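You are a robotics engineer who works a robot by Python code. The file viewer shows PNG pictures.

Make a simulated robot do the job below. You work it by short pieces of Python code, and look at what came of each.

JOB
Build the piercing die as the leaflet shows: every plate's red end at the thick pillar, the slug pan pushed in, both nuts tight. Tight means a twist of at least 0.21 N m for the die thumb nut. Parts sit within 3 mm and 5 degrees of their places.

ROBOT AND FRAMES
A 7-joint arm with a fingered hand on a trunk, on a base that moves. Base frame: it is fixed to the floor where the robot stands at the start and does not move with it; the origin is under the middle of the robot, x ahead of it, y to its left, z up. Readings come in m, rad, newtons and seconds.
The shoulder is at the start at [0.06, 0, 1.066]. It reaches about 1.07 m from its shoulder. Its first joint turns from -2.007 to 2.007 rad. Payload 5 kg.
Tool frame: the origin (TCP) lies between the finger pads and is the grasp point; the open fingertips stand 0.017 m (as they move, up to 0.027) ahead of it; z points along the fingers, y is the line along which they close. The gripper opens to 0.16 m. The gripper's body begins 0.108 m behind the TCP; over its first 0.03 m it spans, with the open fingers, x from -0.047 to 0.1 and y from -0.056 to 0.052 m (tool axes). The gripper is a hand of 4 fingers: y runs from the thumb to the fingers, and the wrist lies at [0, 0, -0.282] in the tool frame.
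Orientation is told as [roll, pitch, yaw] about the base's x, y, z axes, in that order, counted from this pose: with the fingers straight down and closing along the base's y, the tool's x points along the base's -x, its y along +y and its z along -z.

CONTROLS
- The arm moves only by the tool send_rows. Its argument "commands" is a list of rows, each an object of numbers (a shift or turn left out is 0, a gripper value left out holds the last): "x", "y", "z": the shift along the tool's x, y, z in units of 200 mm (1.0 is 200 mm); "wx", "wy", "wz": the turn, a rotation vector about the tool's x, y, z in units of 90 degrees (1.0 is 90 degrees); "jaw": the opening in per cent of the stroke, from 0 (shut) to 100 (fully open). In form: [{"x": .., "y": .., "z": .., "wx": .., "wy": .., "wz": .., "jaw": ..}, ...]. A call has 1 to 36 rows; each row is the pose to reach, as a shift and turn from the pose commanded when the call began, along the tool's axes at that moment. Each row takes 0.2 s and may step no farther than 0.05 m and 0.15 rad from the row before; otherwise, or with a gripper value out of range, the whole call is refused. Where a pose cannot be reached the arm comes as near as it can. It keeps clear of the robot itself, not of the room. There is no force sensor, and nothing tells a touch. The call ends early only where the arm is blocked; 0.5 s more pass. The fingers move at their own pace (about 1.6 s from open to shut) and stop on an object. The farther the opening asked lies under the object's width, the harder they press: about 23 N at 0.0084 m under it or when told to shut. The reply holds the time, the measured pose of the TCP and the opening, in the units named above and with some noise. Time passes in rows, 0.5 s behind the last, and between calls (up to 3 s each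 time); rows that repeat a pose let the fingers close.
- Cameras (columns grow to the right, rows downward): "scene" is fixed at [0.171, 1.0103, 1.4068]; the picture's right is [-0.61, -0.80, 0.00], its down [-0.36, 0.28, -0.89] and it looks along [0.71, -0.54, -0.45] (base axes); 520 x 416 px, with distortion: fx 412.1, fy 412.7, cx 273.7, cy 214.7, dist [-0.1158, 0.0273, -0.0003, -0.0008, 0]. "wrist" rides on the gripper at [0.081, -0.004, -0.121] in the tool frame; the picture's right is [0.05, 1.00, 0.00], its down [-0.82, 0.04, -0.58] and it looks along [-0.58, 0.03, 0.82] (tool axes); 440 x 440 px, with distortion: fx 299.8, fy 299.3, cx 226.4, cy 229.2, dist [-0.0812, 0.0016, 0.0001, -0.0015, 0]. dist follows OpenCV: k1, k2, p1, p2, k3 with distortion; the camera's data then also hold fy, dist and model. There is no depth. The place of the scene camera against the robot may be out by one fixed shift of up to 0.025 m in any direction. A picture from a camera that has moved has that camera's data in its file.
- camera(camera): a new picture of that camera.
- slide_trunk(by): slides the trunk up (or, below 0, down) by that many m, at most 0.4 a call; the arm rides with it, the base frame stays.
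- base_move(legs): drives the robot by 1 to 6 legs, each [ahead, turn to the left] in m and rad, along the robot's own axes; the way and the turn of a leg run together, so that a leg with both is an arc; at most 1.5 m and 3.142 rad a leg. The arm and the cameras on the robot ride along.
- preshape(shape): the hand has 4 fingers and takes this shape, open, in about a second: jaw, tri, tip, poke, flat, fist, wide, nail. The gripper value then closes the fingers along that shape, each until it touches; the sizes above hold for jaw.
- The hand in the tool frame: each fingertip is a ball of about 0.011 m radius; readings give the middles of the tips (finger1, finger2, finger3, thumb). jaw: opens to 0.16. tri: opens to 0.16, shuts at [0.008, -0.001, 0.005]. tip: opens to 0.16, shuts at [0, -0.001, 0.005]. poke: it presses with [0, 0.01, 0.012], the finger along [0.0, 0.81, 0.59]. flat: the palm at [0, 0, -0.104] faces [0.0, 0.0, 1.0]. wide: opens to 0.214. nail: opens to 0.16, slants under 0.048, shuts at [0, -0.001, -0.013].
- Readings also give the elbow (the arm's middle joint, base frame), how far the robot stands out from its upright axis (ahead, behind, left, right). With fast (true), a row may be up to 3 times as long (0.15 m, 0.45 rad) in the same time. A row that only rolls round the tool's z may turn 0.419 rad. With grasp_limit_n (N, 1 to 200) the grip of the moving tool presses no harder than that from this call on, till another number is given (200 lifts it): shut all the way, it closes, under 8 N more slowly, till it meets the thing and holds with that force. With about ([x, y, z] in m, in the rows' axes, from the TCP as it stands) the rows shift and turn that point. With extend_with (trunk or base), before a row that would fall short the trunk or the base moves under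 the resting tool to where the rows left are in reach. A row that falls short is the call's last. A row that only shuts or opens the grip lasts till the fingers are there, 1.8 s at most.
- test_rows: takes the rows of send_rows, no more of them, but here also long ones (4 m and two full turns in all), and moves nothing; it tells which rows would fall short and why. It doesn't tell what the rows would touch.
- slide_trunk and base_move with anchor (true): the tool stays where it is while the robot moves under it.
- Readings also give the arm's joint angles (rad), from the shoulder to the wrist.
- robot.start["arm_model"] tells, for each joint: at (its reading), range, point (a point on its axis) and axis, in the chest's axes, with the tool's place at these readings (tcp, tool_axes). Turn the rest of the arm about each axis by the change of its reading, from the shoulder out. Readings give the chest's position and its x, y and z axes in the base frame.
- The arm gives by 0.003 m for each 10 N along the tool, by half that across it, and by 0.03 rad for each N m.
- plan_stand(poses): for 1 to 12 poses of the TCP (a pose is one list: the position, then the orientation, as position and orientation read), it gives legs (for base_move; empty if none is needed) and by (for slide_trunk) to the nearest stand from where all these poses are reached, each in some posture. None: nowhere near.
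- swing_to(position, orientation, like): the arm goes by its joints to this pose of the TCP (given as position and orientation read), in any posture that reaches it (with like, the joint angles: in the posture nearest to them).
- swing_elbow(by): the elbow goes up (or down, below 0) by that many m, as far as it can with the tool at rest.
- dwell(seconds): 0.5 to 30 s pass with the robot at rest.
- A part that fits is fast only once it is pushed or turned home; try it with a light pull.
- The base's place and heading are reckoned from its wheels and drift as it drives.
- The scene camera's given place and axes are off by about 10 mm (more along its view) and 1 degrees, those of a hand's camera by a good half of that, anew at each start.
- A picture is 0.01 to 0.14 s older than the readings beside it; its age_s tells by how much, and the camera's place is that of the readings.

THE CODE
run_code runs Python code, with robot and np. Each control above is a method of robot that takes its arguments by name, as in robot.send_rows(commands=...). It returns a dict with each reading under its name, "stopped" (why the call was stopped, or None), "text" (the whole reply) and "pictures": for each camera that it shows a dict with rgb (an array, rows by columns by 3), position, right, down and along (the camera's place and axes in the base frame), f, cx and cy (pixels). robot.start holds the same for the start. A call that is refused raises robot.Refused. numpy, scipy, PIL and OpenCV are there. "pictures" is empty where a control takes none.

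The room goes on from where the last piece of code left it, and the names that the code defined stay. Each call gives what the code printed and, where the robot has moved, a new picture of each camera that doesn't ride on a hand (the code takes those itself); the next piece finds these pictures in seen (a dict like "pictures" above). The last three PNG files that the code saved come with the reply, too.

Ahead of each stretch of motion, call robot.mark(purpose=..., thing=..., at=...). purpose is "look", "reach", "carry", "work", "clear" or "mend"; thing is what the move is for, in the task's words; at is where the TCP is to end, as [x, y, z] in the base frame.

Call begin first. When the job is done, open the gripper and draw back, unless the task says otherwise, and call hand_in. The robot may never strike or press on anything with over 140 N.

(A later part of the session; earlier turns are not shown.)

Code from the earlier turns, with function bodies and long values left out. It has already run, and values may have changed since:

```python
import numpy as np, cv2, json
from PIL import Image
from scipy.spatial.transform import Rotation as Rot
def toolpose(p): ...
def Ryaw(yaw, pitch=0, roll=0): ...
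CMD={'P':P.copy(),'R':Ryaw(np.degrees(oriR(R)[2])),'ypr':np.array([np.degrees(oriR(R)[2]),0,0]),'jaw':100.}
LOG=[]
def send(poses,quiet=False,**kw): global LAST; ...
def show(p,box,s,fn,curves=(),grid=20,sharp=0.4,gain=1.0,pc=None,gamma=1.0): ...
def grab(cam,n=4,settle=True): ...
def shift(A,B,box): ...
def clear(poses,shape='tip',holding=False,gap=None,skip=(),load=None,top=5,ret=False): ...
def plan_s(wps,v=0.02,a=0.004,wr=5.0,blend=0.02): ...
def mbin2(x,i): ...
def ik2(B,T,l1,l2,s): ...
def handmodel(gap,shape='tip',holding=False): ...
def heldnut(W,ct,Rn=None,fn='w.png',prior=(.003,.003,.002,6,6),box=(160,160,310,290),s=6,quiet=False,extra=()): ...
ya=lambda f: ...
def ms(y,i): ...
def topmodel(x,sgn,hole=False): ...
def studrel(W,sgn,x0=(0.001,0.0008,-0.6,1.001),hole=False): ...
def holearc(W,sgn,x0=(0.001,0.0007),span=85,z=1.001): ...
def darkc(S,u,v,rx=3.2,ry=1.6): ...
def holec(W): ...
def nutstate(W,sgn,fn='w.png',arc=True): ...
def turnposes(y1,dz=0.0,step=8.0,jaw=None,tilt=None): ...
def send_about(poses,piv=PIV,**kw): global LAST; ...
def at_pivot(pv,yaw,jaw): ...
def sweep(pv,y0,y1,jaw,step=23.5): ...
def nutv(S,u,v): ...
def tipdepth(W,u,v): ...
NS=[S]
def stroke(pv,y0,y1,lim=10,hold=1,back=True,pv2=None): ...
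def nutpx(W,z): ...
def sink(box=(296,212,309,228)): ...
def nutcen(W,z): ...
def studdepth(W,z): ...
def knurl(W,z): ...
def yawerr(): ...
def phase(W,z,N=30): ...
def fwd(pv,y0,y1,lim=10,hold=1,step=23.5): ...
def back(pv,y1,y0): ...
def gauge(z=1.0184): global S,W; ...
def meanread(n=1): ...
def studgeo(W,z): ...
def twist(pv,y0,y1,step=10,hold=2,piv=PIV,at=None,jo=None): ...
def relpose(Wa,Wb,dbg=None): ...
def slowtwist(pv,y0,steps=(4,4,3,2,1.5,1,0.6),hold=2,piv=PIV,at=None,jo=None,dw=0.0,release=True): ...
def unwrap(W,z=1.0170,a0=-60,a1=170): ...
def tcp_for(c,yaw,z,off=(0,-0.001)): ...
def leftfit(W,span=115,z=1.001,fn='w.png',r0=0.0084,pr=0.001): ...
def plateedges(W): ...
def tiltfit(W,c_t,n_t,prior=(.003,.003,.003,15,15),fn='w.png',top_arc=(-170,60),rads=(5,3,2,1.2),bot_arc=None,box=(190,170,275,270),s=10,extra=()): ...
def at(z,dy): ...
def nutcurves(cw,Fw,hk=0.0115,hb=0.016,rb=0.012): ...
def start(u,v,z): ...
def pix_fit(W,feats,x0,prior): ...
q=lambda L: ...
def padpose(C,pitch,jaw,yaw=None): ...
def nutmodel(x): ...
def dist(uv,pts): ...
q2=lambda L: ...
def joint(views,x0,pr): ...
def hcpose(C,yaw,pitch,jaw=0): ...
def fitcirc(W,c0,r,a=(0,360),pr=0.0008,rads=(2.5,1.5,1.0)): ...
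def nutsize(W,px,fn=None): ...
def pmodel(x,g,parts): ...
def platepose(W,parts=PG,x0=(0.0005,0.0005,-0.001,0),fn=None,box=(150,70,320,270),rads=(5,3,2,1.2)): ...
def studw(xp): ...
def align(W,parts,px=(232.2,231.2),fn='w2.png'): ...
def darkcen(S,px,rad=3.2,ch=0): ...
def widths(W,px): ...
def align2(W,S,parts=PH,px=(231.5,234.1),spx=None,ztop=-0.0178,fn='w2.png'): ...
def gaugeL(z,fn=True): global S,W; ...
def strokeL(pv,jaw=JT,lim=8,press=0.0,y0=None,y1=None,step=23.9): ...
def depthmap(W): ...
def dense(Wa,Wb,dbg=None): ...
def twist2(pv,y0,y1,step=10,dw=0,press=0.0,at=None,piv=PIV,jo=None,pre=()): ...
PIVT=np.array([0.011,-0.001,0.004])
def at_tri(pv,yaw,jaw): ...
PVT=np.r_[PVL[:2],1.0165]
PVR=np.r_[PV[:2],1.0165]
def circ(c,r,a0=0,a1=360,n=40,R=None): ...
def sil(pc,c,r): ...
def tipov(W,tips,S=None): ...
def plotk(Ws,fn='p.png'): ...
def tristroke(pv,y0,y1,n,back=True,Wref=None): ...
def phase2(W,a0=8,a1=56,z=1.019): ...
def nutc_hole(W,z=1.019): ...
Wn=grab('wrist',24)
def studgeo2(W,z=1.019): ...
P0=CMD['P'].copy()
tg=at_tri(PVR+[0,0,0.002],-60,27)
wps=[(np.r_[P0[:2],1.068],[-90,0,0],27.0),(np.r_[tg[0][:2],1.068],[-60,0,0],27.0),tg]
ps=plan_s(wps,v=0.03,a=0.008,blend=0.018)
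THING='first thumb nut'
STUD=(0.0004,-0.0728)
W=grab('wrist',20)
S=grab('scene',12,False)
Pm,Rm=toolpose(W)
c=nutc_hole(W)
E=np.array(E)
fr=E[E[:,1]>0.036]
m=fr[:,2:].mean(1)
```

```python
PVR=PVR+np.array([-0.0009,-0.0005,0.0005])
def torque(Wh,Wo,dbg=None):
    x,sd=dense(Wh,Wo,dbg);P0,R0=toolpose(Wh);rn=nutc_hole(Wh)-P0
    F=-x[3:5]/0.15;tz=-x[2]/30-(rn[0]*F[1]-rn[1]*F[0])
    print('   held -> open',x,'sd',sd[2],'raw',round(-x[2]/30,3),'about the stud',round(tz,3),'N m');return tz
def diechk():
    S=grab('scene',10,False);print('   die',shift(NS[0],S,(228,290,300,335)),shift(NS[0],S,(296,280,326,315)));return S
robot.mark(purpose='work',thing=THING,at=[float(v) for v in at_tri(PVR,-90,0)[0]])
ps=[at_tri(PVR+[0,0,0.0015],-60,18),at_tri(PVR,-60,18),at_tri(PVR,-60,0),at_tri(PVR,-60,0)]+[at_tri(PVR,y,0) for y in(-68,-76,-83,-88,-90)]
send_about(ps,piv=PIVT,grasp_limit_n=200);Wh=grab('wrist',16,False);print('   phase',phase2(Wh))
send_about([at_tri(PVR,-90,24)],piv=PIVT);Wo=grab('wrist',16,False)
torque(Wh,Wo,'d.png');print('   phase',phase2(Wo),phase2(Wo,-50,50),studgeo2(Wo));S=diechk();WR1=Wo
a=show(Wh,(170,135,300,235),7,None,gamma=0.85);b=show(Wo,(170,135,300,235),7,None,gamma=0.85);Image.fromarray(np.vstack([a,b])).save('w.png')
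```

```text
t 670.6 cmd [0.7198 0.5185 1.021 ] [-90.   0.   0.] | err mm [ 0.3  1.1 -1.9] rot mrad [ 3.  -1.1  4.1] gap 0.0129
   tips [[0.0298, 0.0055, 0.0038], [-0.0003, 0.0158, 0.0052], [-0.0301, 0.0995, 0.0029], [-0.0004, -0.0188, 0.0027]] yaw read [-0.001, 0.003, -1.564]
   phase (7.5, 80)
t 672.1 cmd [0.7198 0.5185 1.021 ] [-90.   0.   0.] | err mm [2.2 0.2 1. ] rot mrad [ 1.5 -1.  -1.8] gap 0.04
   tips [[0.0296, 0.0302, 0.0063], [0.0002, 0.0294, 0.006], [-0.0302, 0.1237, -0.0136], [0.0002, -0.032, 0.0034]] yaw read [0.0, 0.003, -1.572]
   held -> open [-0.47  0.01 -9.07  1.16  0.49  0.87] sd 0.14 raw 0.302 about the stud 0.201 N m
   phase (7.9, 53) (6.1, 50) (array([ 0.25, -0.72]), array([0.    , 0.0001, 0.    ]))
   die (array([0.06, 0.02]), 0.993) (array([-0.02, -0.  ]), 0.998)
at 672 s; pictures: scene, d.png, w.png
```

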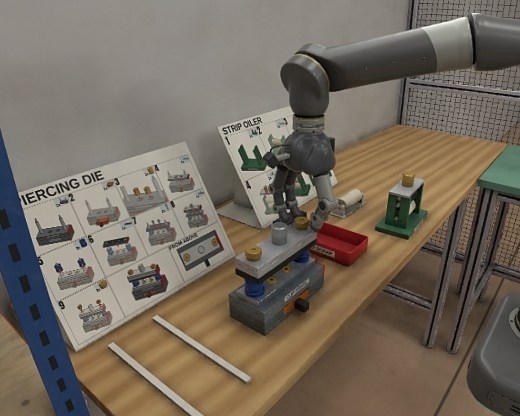

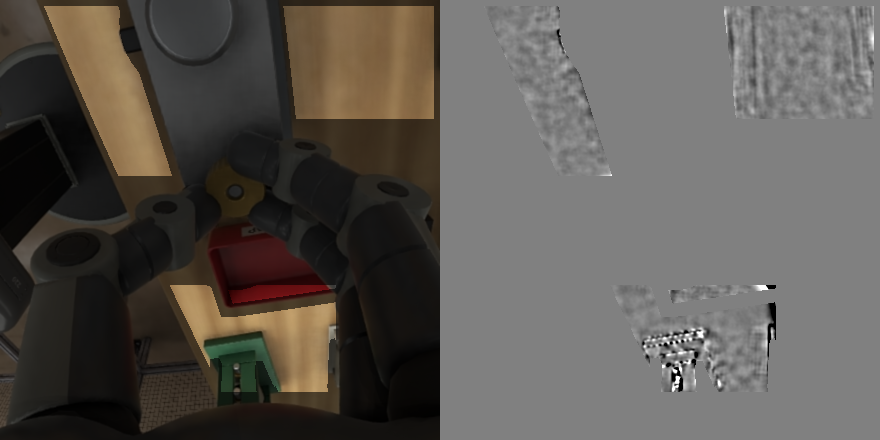

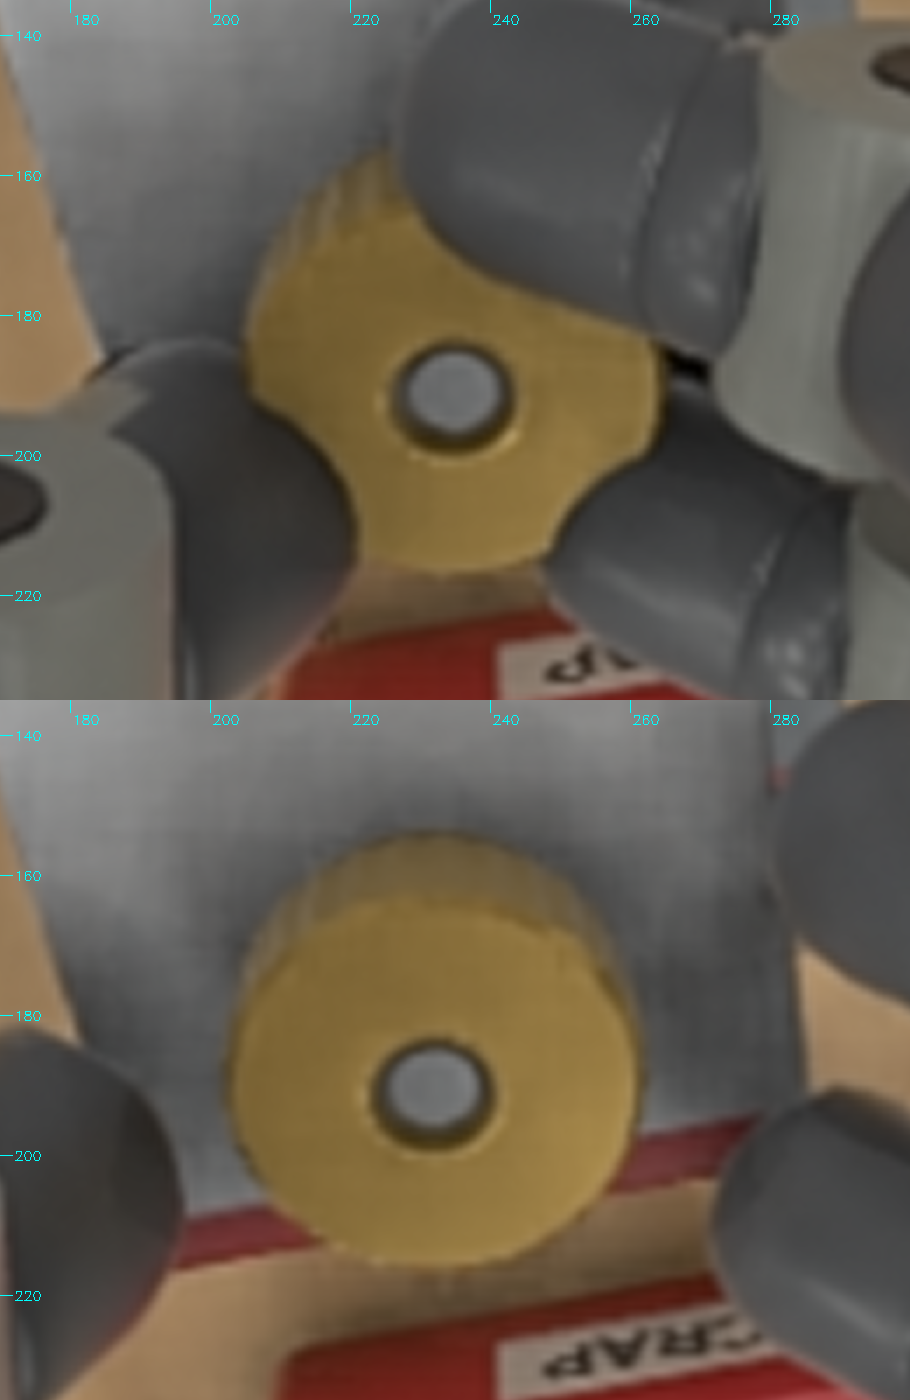

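```python
robot.mark(purpose='work',thing=THING,at=[float(v) for v in at_tri(PVR,-100,0)[0]])
ps=[at_tri(PVR,-90,0),at_tri(PVR,-90,0)]+[at_tri(PVR,-90-d,0) for d in(4,7,9,10)]
clear([at_tri(PVR,-100,24)],'tri')
send_about(ps,piv=PIVT,grasp_limit_n=200);Wh=grab('wrist',16,False);print('   phase',phase2(Wh))
send_about([at_tri(PVR,-100,24)],piv=PIVT);Wo=grab('wrist',16,False)
torque(Wh,Wo,'d.png');print('   phase',phase2(Wo),phase2(Wo,-50,50),studgeo2(Wo));S=diechk();WR2=Wo
a=show(Wh,(170,135,300,235),7,None,gamma=0.85);b=show(Wo,(170,135,300,235),7,None,gamma=0.85);Image.fromarray(np.vstack([a,b])).save('w.png')
```

```text
clear: [('top', 4, 'f2', 0), ('nut1', 6, 'thumb', 0), ('pilR', 12, 'thumb', 0), ('black', 26, 'f2', 0), ('spring2', 43, 'f2', 0)] rows 1
t 674.5 cmd [0.7178 0.5185 1.021 ] [-100.    0.    0.] | err mm [ 0.3 -1.1 -0.9] rot mrad [-3.2 -1.5  6.2] gap 0.0124
   tips [[0.0299, 0.0065, 0.0039], [0.0001, 0.0139, 0.0062], [-0.0295, 0.098, 0.0022], [-0.0004, -0.0188, 0.0025]] yaw read [0.003, 0.001, -1.74]
   phase (8.2, 167)
t 676.0 cmd [0.7178 0.5185 1.021 ] [-100.    0.    0.] | err mm [ 0.5 -0.6 -0. ] rot mrad [-1.2 -0.9  1.9] gap 0.0394
   tips [[0.0292, 0.0303, 0.0062], [-0.0002, 0.0302, 0.0065], [-0.0293, 0.1197, -0.0095], [-0.0006, -0.0316, 0.0039]] yaw read [0.001, 0.0, -1.745]
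   held -> open [ 0.62 -0.76 -2.98 -0.03  0.11  1.87] sd 0.13 raw 0.099 about the stud 0.103 N m
   phase (7.2, 37) (5.7, 59) (array([ 0.05, -0.59]), array([0.    , 0.0001, 0.    ]))
   die (array([0.06, 0.03]), 0.994) (array([-0.04,  0.03]), 0.998)
at 676 s; pictures: scene, d.png, w.png
```

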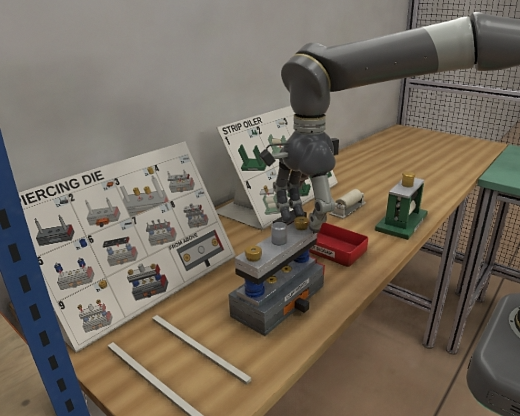

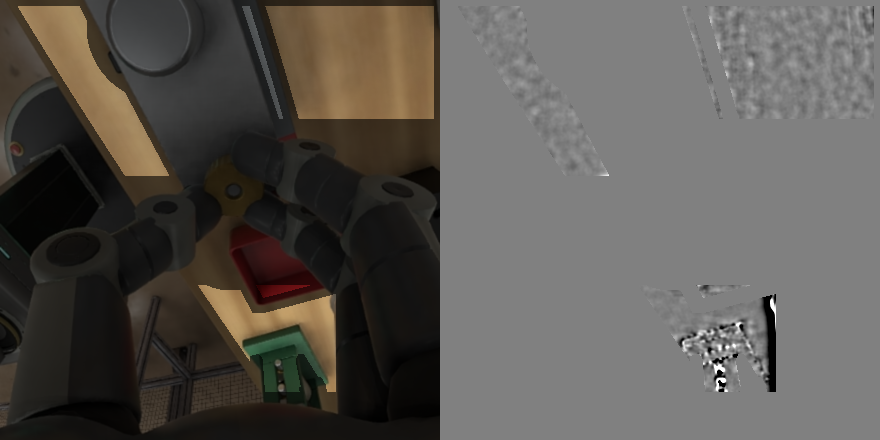

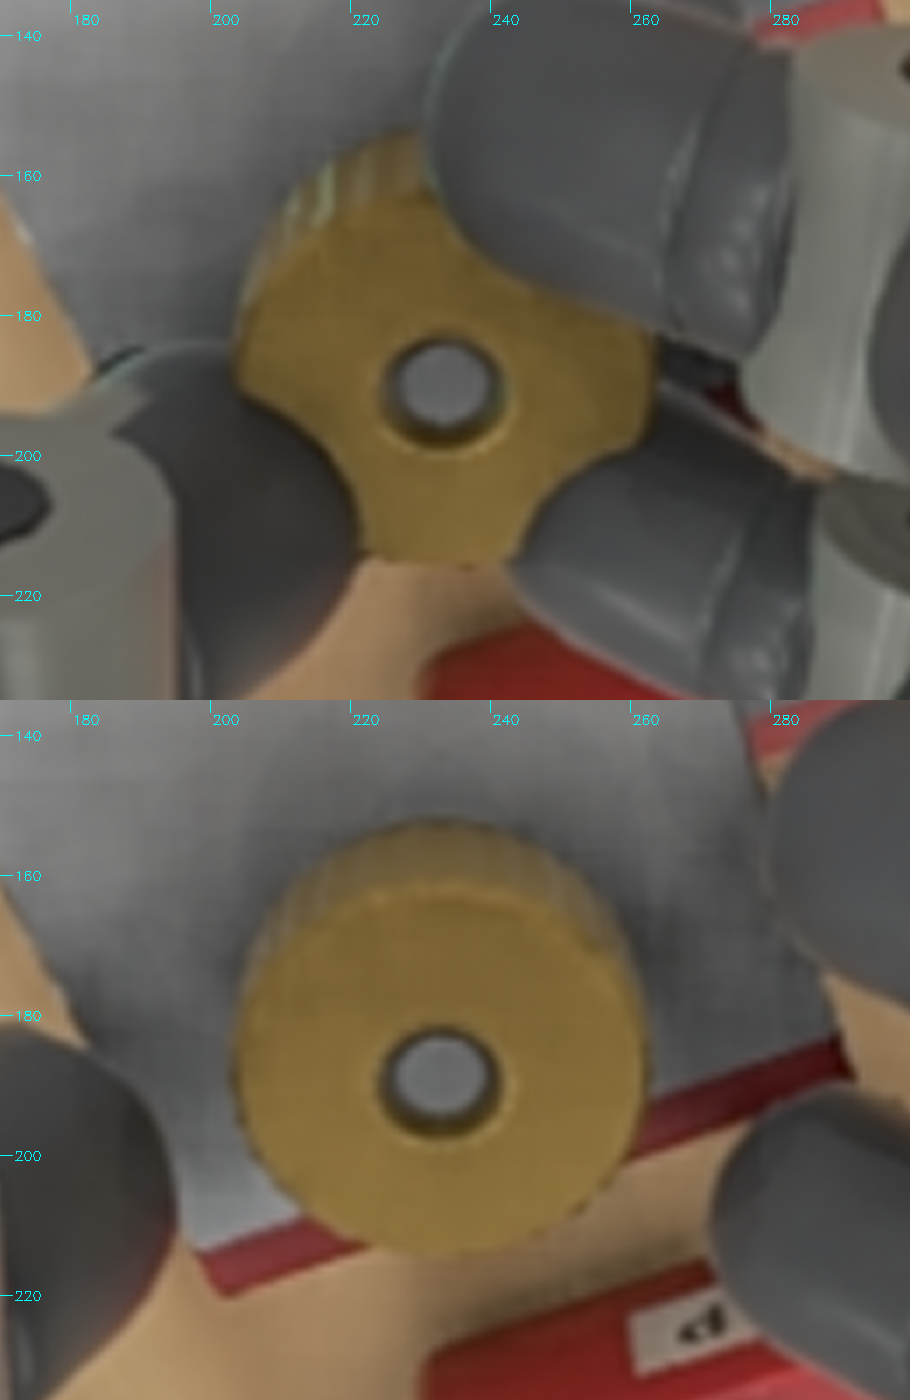

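```python
robot.mark(purpose='work',thing=THING,at=[float(v) for v in at_tri(PVR,-100,0)[0]])
back_=[at_tri(PVR,y,24) for y in(-92,-84,-76,-68,-60,-54)]
clear(back_,'tri')
ps=back_+[at_tri(PVR,-54,0)]*2
send_about(ps,piv=PIVT,grasp_limit_n=200);Wg=grab('wrist',16,False);print('   phase at grip',phase2(Wg))
send_about([at_tri(PVR,y,0) for y in(-63,-78,-89,-95,-98,-99.3,-100)],piv=PIVT,fast=True);Wh=grab('wrist',16,False);print('   phase',phase2(Wh))
send_about([at_tri(PVR,-100,24)],piv=PIVT);Wo=grab('wrist',16,False)
torque(Wh,Wo,'d.png');print('   phase',phase2(Wo),phase2(Wo,-50,50),'before',phase2(WR2),phase2(WR2,-50,50),studgeo2(Wo));S=diechk();WR3=Wo
a=show(Wh,(170,135,300,235),7,None,gamma=0.85);b=show(Wo,(170,135,300,235),7,None,gamma=0.85);Image.fromarray(np.vstack([a,b])).save('w.png')
```

```text
clear: [('top', 3, 'f2', 0), ('nut1', 6, 'thumb', 5), ('pilR', 12, 'thumb', 5), ('punchR', 22, 'f1', 5), ('shank', 24, 'f1', 5)] rows 6
t 679.1 cmd [0.726  0.5212 1.021 ] [-54.   0.   0.] | err mm [ 0.1  0.2 -0.4] rot mrad [ 1.6 -0.6 -0.6] gap 0.0198
   tips [[0.0303, 0.0127, 0.0076], [-0.0003, 0.0217, 0.0071], [-0.029, 0.1229, -0.013], [-0.0003, -0.0265, 0.0044]] yaw read [0.003, 0.002, -0.941]
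   phase at grip (8.0, 102)
t 680.8 cmd [0.7178 0.5185 1.021 ] [-100.    0.    0.] | err mm [-1.1  2.6 -1. ] rot mrad [1.4 1.9 0.1] gap 0.0142
   tips [[0.0297, 0.0009, 0.0017], [-0.0005, 0.02, 0.0059], [-0.0302, 0.0967, 0.0035], [0.0004, -0.0173, 0.0023]] yaw read [-0.002, 0.002, -1.747]
   phase (7.9, 134)
t 682.3 cmd [0.7178 0.5185 1.021 ] [-100.    0.    0.] | err mm [ 0.5 -0.   0.1] rot mrad [-1.8  3.8 -3.6] gap 0.0383
   tips [[0.0299, 0.0302, 0.0066], [0.0003, 0.0294, 0.0059], [-0.0296, 0.1223, -0.0118], [-0.0003, -0.0326, 0.0042]] yaw read [-0.005, -0.002, -1.749]
   held -> open [-5.8   4.58 -5.56  1.44 -1.9   0.88] sd 0.13 raw 0.185 about the stud 0.043 N m
   phase (7.4, 146) (5.2, 74) before (7.2, 37) (5.7, 59) (array([ 0.1 , -0.52]), array([0.    , 0.0001, 0.    ]))
   die (array([ 0.06, -0.01]), 0.994) (array([-0.01,  0.01]), 0.998)
at 682 s; pictures: scene, d.png, w.png
```

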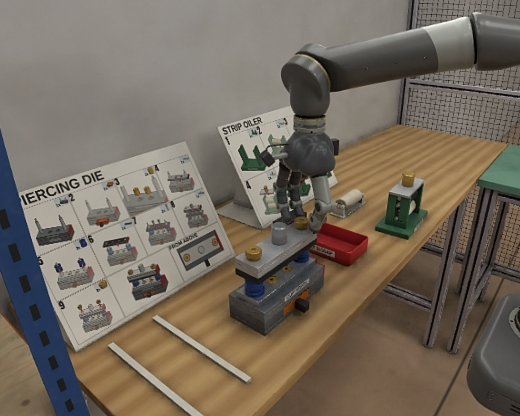

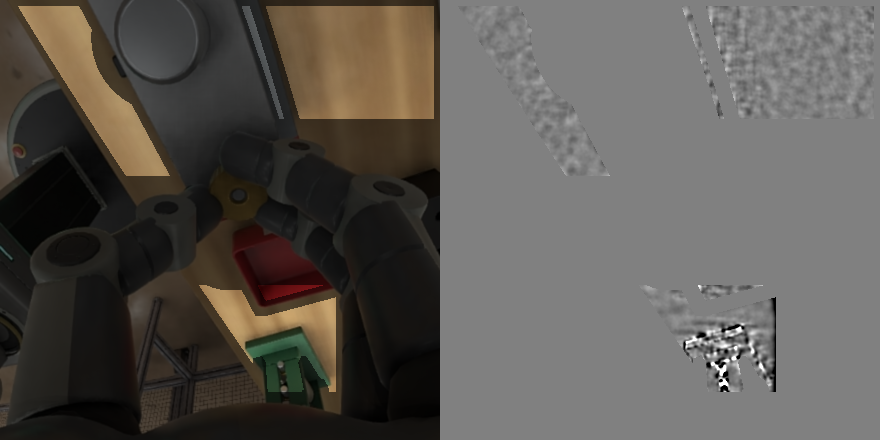

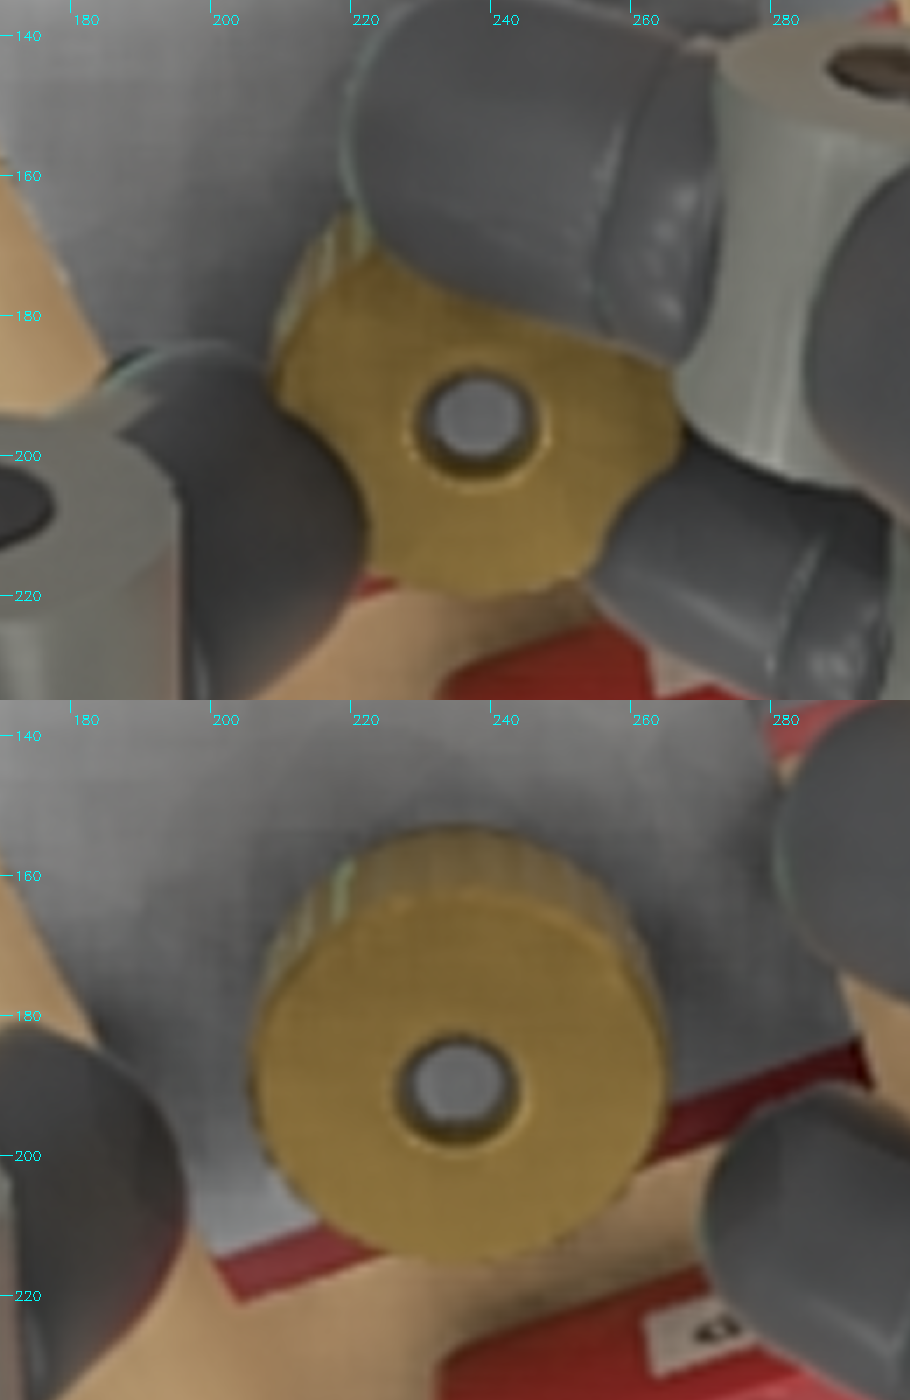

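```python
robot.mark(purpose='work',thing=THING,at=[float(v) for v in at_tri(PVR,-100,0)[0]])
ps=[at_tri(PVR,y,24) for y in(-92,-84,-76,-68)]+[at_tri(PVR,-68,0)]*5
send_about(ps,piv=PIVT,grasp_limit_n=200);Wg2=grab('wrist',16,False);print('   phase at grip',phase2(Wg2))
send_about([at_tri(PVR,y,0) for y in(-78,-91,-97.5,-100)],piv=PIVT,fast=True);Wh=grab('wrist',16,False);print('   phase',phase2(Wh))
send_about([at_tri(PVR,-100,24)],piv=PIVT);Wo=grab('wrist',16,False)
torque(Wh,Wo,'d.png');print('   phase',phase2(Wo),phase2(Wo,-50,50),'before',phase2(WR3),phase2(WR3,-50,50),studgeo2(Wo));S=diechk();WR4=Wo
ims=[show(w_,(180,135,290,235),6,None,gamma=0.85) for w_ in(Wg,Wg2,Wh,Wo)];Image.fromarray(np.vstack([np.hstack(ims[:2]),np.hstack(ims[2:])])).save('w.png')
```

```text
t 685.6 cmd [0.7238 0.5196 1.021 ] [-68.   0.   0.] | err mm [ 0.4  0.2 -0.3] rot mrad [-4.3  2.  -2.8] gap 0.0161
   tips [[0.0297, 0.0131, 0.0048], [-0.0006, 0.0193, 0.0063], [-0.0297, 0.1056, -0.0001], [-0.0006, -0.0205, 0.0046]] yaw read [-0.004, -0.001, -1.189]
   phase at grip (8.3, 151)
t 686.7 cmd [0.7178 0.5185 1.021 ] [-100.    0.    0.] | err mm [-1.6  1.3 -1.9] rot mrad [ 0.3  1.7 14.6] gap 0.0156
   tips [[0.0307, 0.0096, 0.0052], [-0.0003, 0.0201, 0.0052], [-0.0303, 0.094, 0.0054], [0.0007, -0.0196, 0.0039]] yaw read [-0.002, 0.0, -1.734]
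   phase (6.5, 59)
t 688.2 cmd [0.7178 0.5185 1.021 ] [-100.    0.    0.] | err mm [ 0.4 -0.7 -0.4] rot mrad [-0.   0.8 -0.3] gap 0.0386
   tips [[0.0296, 0.0307, 0.0053], [0.0, 0.03, 0.0058], [-0.0301, 0.1243, -0.0139], [0.0002, -0.0323, 0.0032]] yaw read [-0.001, -0.001, -1.744]
   held -> open [ -1.32   3.14 -11.72   1.99  -1.47   0.2 ] sd 0.15 raw 0.391 about the stud 0.204 N m
   phase (6.1, 36) (4.2, 62) before (7.4, 146) (5.2, 74) (array([ 0.11, -0.52]), array([0.    , 0.0001, 0.    ]))
   die (array([0.05, 0.03]), 0.995) (array([-0.  ,  0.04]), 0.997)
at 688 s; pictures: scene, d.png, w.png
```

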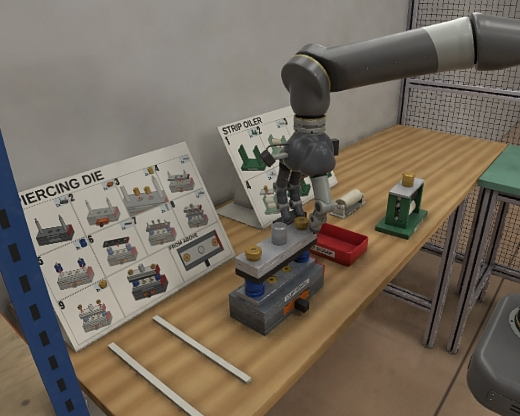

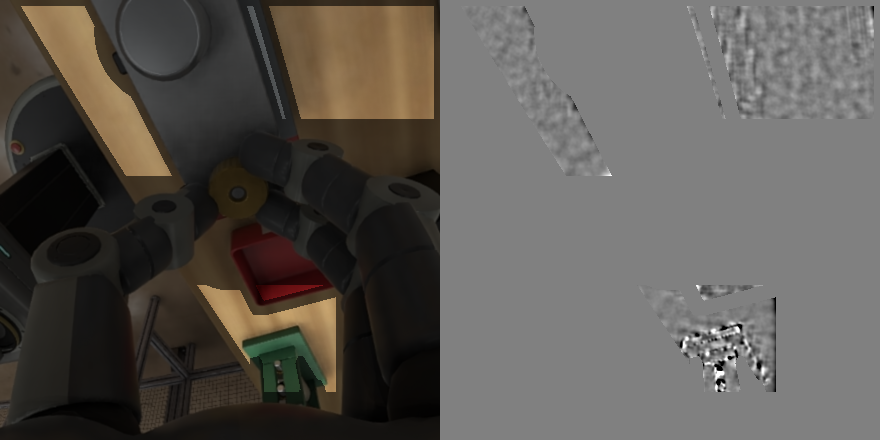

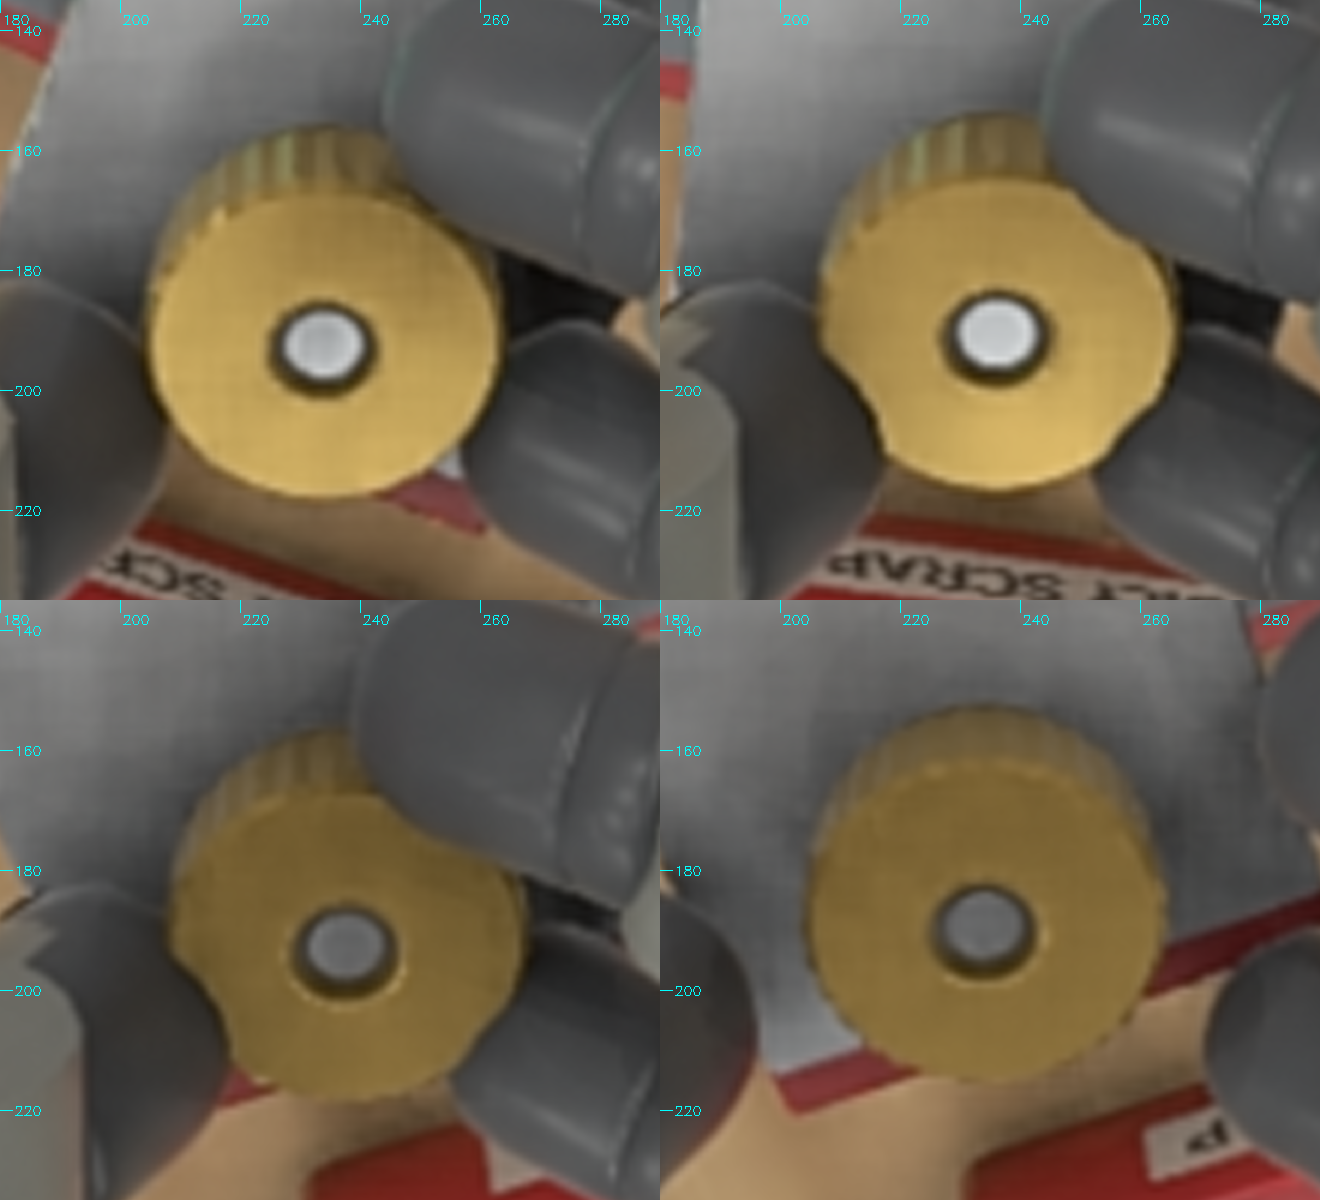

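```python
THING='second thumb nut';STUD=(0.0005,0.0748)
PVT2=PVT+np.array([0.0003,0.0003,0.0005])
P0=CMD['P'].copy();tg=at_tri(PVT2+[0,0,0.0015],-58,25)
wps=[(np.r_[P0[:2],1.068],[-100,0,0],27.0),(np.r_[tg[0][:2],1.068],[-58,0,0],27.0),tg]
ps=plan_s(wps,v=0.028,a=0.008,blend=0.018)
clear(ps,'tri',top=6)
robot.mark(purpose='reach',thing=THING,at=[float(v) for v in tg[0]])
send(ps)
W=grab('wrist',20);Pm,Rm=toolpose(W);c=nutc_hole(W);WL5=W
print('nut in tool',Rm.T@(c-Pm),c,studgeo2(W),phase2(W),phase2(W,-50,50))
show(W,(130,110,330,310),5,'w.png',gamma=0.85)
```

```text
clear: [('top', 5, 'thumb', 10), ('nut2', 5, 'thumb', 10), ('nut1', 7, 'thumb', 0), ('pilR', 14, 'thumb', 0), ('pilL', 16, 'thumb', 10), ('shank', 21, 'thumb', 5)] rows 11
t 690.8 cmd [0.6885 0.6647 1.0225] [-58.   0.   0.] | err mm [-0.2 -1.4 -0.6] rot mrad [-0.1  3.   0.9] gap 0.0405
   q [0.068, 0.442, 0.852, 1.419, -0.853, 1.721, -0.056] tips [[0.0303, 0.0308, 0.0064], [0.0, 0.0307, 0.0056], [-0.03, 0.125, -0.0156], [0.0002, -0.0321, 0.0042]] read-cam [ 2.3 -0.2  1.3]
nut in tool [ 0.0122 -0.0007  0.0029] [0.6812 0.6732 1.019 ] (array([ 0.1 , -0.77]), array([0.0001, 0.0001, 0.    ])) (11.1, 173) (11.0, 191)
at 691 s; pictures: scene, w.png
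```

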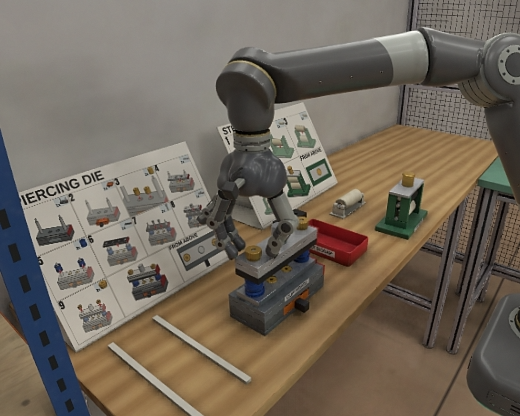

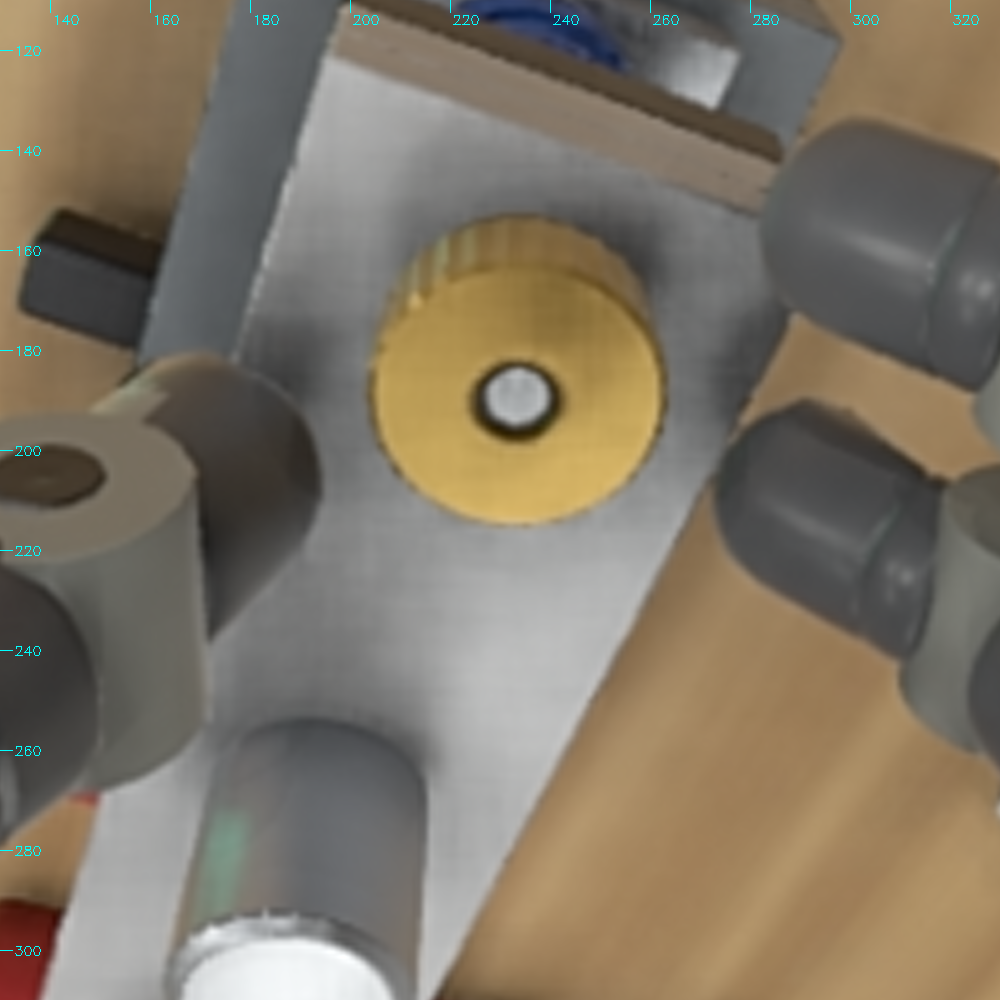

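```python
robot.mark(purpose='work',thing=THING,at=[float(v) for v in at_tri(PVT2,-90,0)[0]])
ps=[at_tri(PVT2+[0,0,0.001],-58,18),at_tri(PVT2,-58,18)]+[at_tri(PVT2,-58,0)]*5
send_about(ps,piv=PIVT,grasp_limit_n=200);Wg2=grab('wrist',16,False);print('   phase at grip',phase2(Wg2))
send_about([at_tri(PVT2,y,0) for y in(-68,-81,-87.5,-90)],piv=PIVT,fast=True);Wh=grab('wrist',16,False);print('   phase',phase2(Wh))
send_about([at_tri(PVT2,-90,24)],piv=PIVT);Wo=grab('wrist',16,False)
torque(Wh,Wo,'d.png');print('   phase',phase2(Wo),phase2(Wo,-50,50),'before',phase2(Wn),phase2(Wn,-50,50),studgeo2(Wo));S=diechk();WL6=Wo
ims=[show(w_,(180,135,290,235),6,None,gamma=0.85) for w_ in(WL5,Wg2,Wh,Wo)];Image.fromarray(np.vstack([np.hstack(ims[:2]),np.hstack(ims[2:])])).save('w.png')
```

```text
t 693.5 cmd [0.6885 0.6647 1.021 ] [-58.   0.   0.] | err mm [ 1.6 -1.2 -0.2] rot mrad [0.2 2.  1.6] gap 0.0177
   tips [[0.0299, 0.0126, 0.0051], [0.0003, 0.0187, 0.0057], [-0.0298, 0.1091, -0.0015], [-0.0001, -0.0227, 0.0042]] yaw read [-0.004, 0.002, -1.009]
   phase at grip (11.4, 172)
t 694.7 cmd [0.6828 0.6625 1.021 ] [-90.   0.   0.] | err mm [-1.9  0.3 -1.1] rot mrad [-0.2  1.5  4.4] gap 0.0168
   tips [[0.0303, 0.0077, 0.0045], [0.0002, 0.0206, 0.0064], [-0.0307, 0.0983, 0.0024], [0.0003, -0.0217, 0.0031]] yaw read [-0.001, -0.002, -1.565]
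   phase (10.9, 77)
t 696.2 cmd [0.6828 0.6625 1.021 ] [-90.   0.   0.] | err mm [ 0.6  1.1 -0.6] rot mrad [ 0.1  1.1 -3.8] gap 0.0398
   tips [[0.0299, 0.0293, 0.0059], [0.0002, 0.0302, 0.0066], [-0.03, 0.1242, -0.0134], [-0.0007, -0.0323, 0.005]] yaw read [-0.001, 0.001, -1.571]
   held -> open [ 0.41  0.4  -8.87  1.49 -0.17 -0.02] sd 0.14 raw 0.296 about the stud 0.187 N m
   phase (10.4, 49) (9.8, 68) before (9.9, 45) (9.6, 74) (array([ 0.14, -0.62]), array([0.0001, 0.0015, 0.    ]))
   die (array([ 0.01, -0.01]), 0.993) (array([-0.1 ,  0.02]), 0.995)
at 696 s; pictures: scene, d.png, w.png
```

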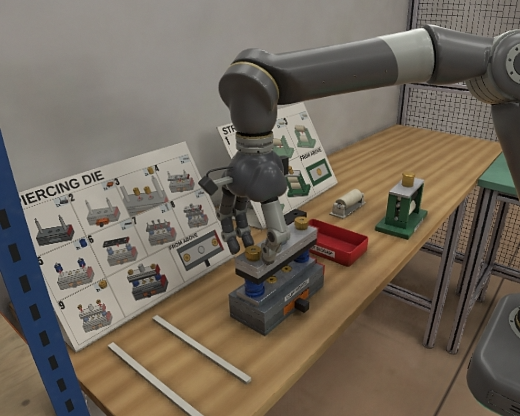

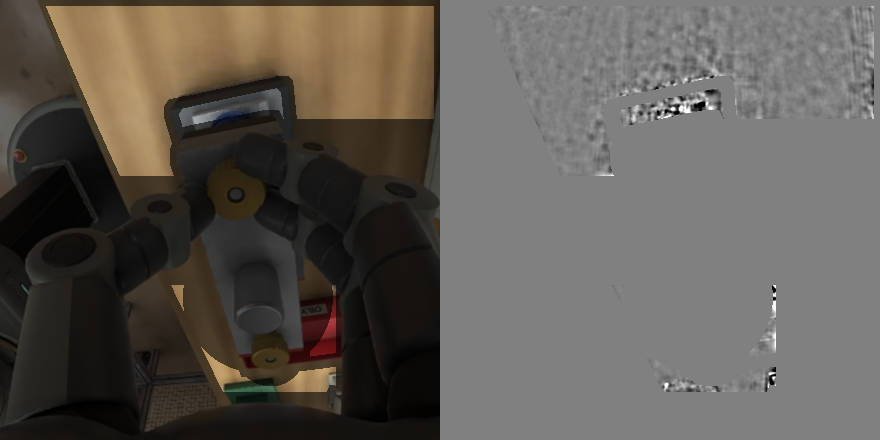

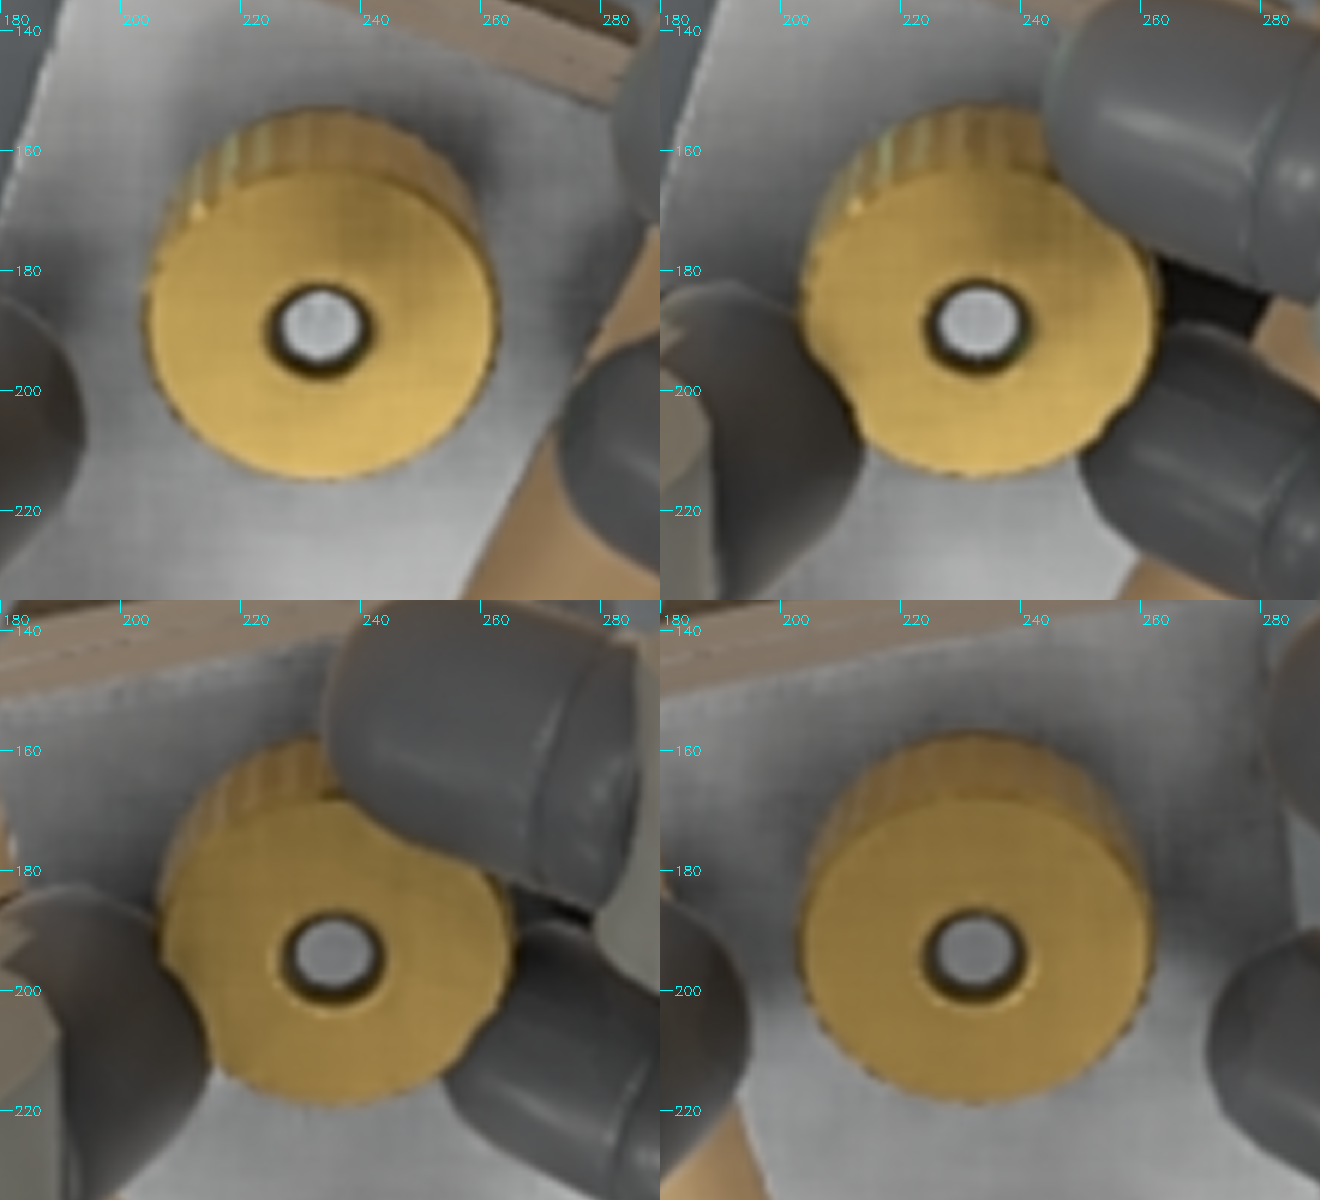

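```python
PVT3=PVT2-[0,0,0.0012]
robot.mark(purpose='work',thing=THING,at=[float(v) for v in at_tri(PVT3,-90,0)[0]])
ps=[at_tri(PVT2,y,j) for y,j in((-82,24),(-74,24),(-66,22))]+[at_tri(PVT3,-62,19)]+[at_tri(PVT3,-62,0)]*6
send_about(ps,piv=PIVT,grasp_limit_n=200);Wg2=grab('wrist',16,False);print('   phase at grip',phase2(Wg2))
S=grab('scene',12,False)
show(Wg2,(130,110,330,310),5,'w.png',gamma=0.85);show(S,(215,215,300,290),12,'s.png',gamma=0.85,grid=10)
Pm,Rm=toolpose(Wg2);print(Rm.T@(nutc_hole(Wg2)-Pm))
```

```text
t 699.1 cmd [0.6878 0.6643 1.0198] [-62.   0.   0.] | err mm [-0.3 -0.1 -1.7] rot mrad [-0.9  4.5 -0.9] gap 0.0192
   tips [[0.0297, 0.0043, 0.0029], [0.0, 0.0193, 0.0047], [-0.03, 0.1181, -0.0104], [0.0004, -0.0218, 0.0021]] yaw read [-0.002, 0.001, -1.083]
   phase at grip (10.7, 206)
[ 0.0117 -0.0003 -0.0009]
at 699 s; pictures: scene, w.png, s.png
```

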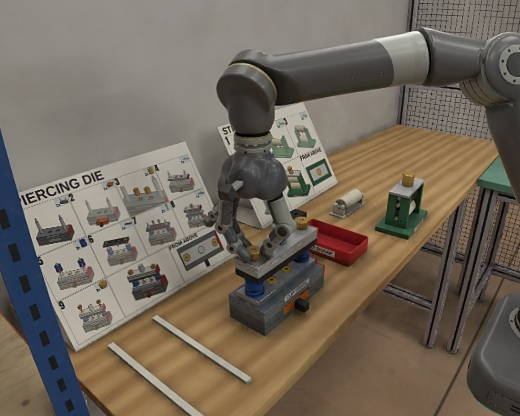

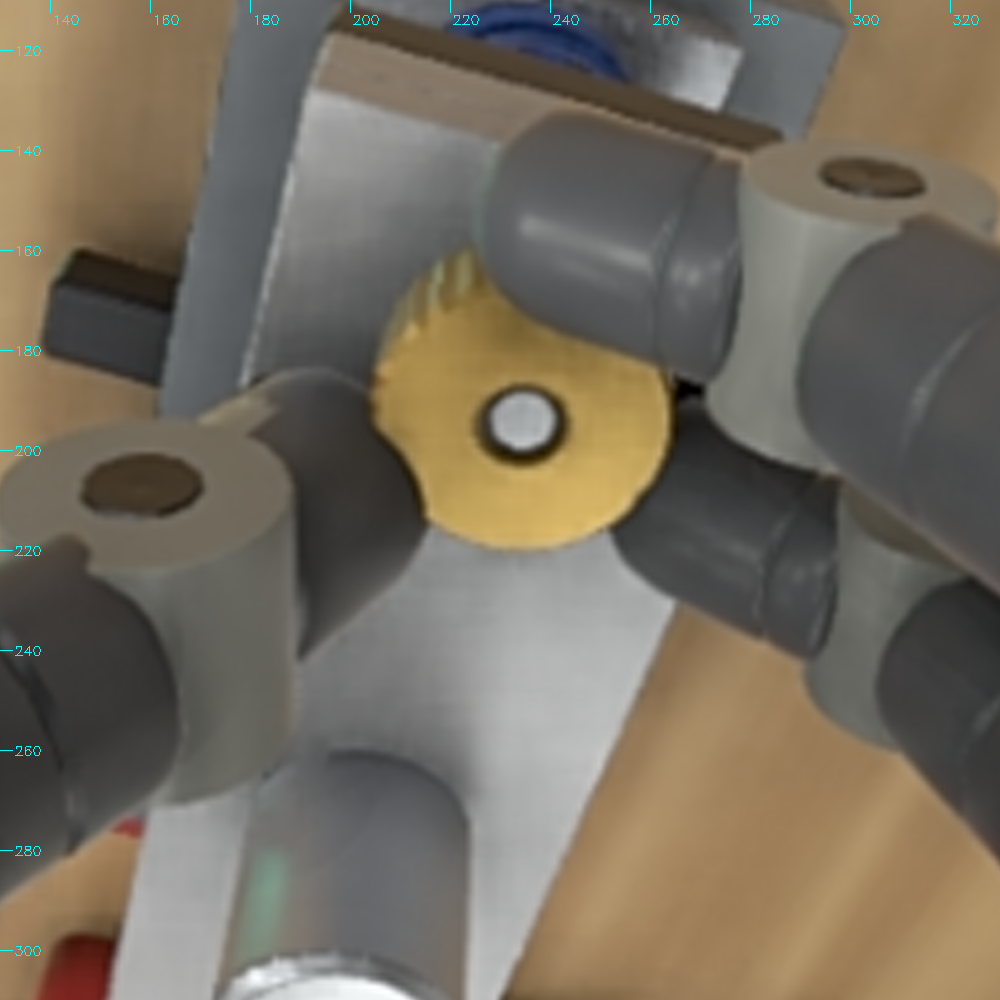

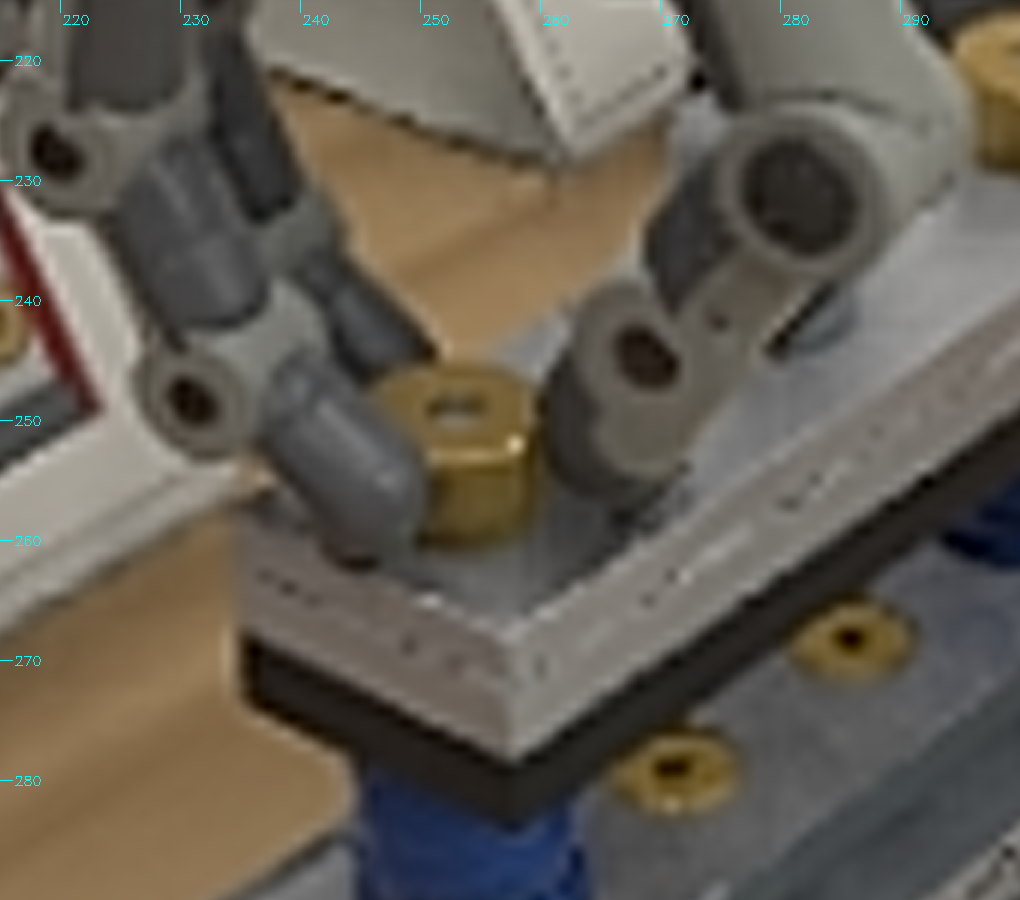

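```python
send_about([at_tri(PVT3,y,0) for y in(-70,-81,-87.5,-90)],piv=PIVT,fast=True);Wh=grab('wrist',16,False);print('   phase',phase2(Wh))
send_about([at_tri(PVT3,-90,24)],piv=PIVT);Wo=grab('wrist',16,False)
torque(Wh,Wo,'d.png');print('   phase',phase2(Wo),phase2(Wo,-50,50),'before',phase2(WL6),phase2(WL6,-50,50),studgeo2(Wo));S=diechk();WL7=Wo
ims=[show(w_,(180,135,290,235),6,None,gamma=0.85) for w_ in(WL6,Wg2,Wh,Wo)];Image.fromarray(np.vstack([np.hstack(ims[:2]),np.hstack(ims[2:])])).save('w.png')
```

```text
t 700.4 cmd [0.6828 0.6625 1.0198] [-90.   0.   0.] | err mm [-1.8 -0.2 -1.2] rot mrad [-1.5  3.9  8.6] gap 0.0114
   tips [[0.0293, -0.008, -0.0004], [0.0002, 0.0169, 0.0053], [-0.03, 0.1015, 0.0025], [-0.0009, -0.0182, 0.0018]] yaw read [-0.005, -0.003, -1.561]
   phase (9.0, 5)
t 701.9 cmd [0.6828 0.6625 1.0198] [-90.   0.   0.] | err mm [ 1.3 -0.5  0.1] rot mrad [-0.  -0.4 -2.9] gap 0.0407
   tips [[0.0308, 0.0313, 0.0063], [-0.0003, 0.0288, 0.0058], [-0.0299, 0.1216, -0.0125], [-0.0001, -0.0323, 0.0043]] yaw read [0.001, 0.001, -1.571]
   held -> open [  0.58  -4.75 -11.86   3.17  -0.49   0.46] sd 0.16 raw 0.395 about the stud 0.068 N m
   phase (9.3, 43) (8.4, 67) before (10.4, 49) (9.8, 68) (array([ 0.13, -0.65]), array([-0., -0.,  0.]))
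   die (array([0.  , 0.01]), 0.994) (array([-0.06,  0.03]), 0.996)
at 702 s; pictures: scene, d.png, w.png
```

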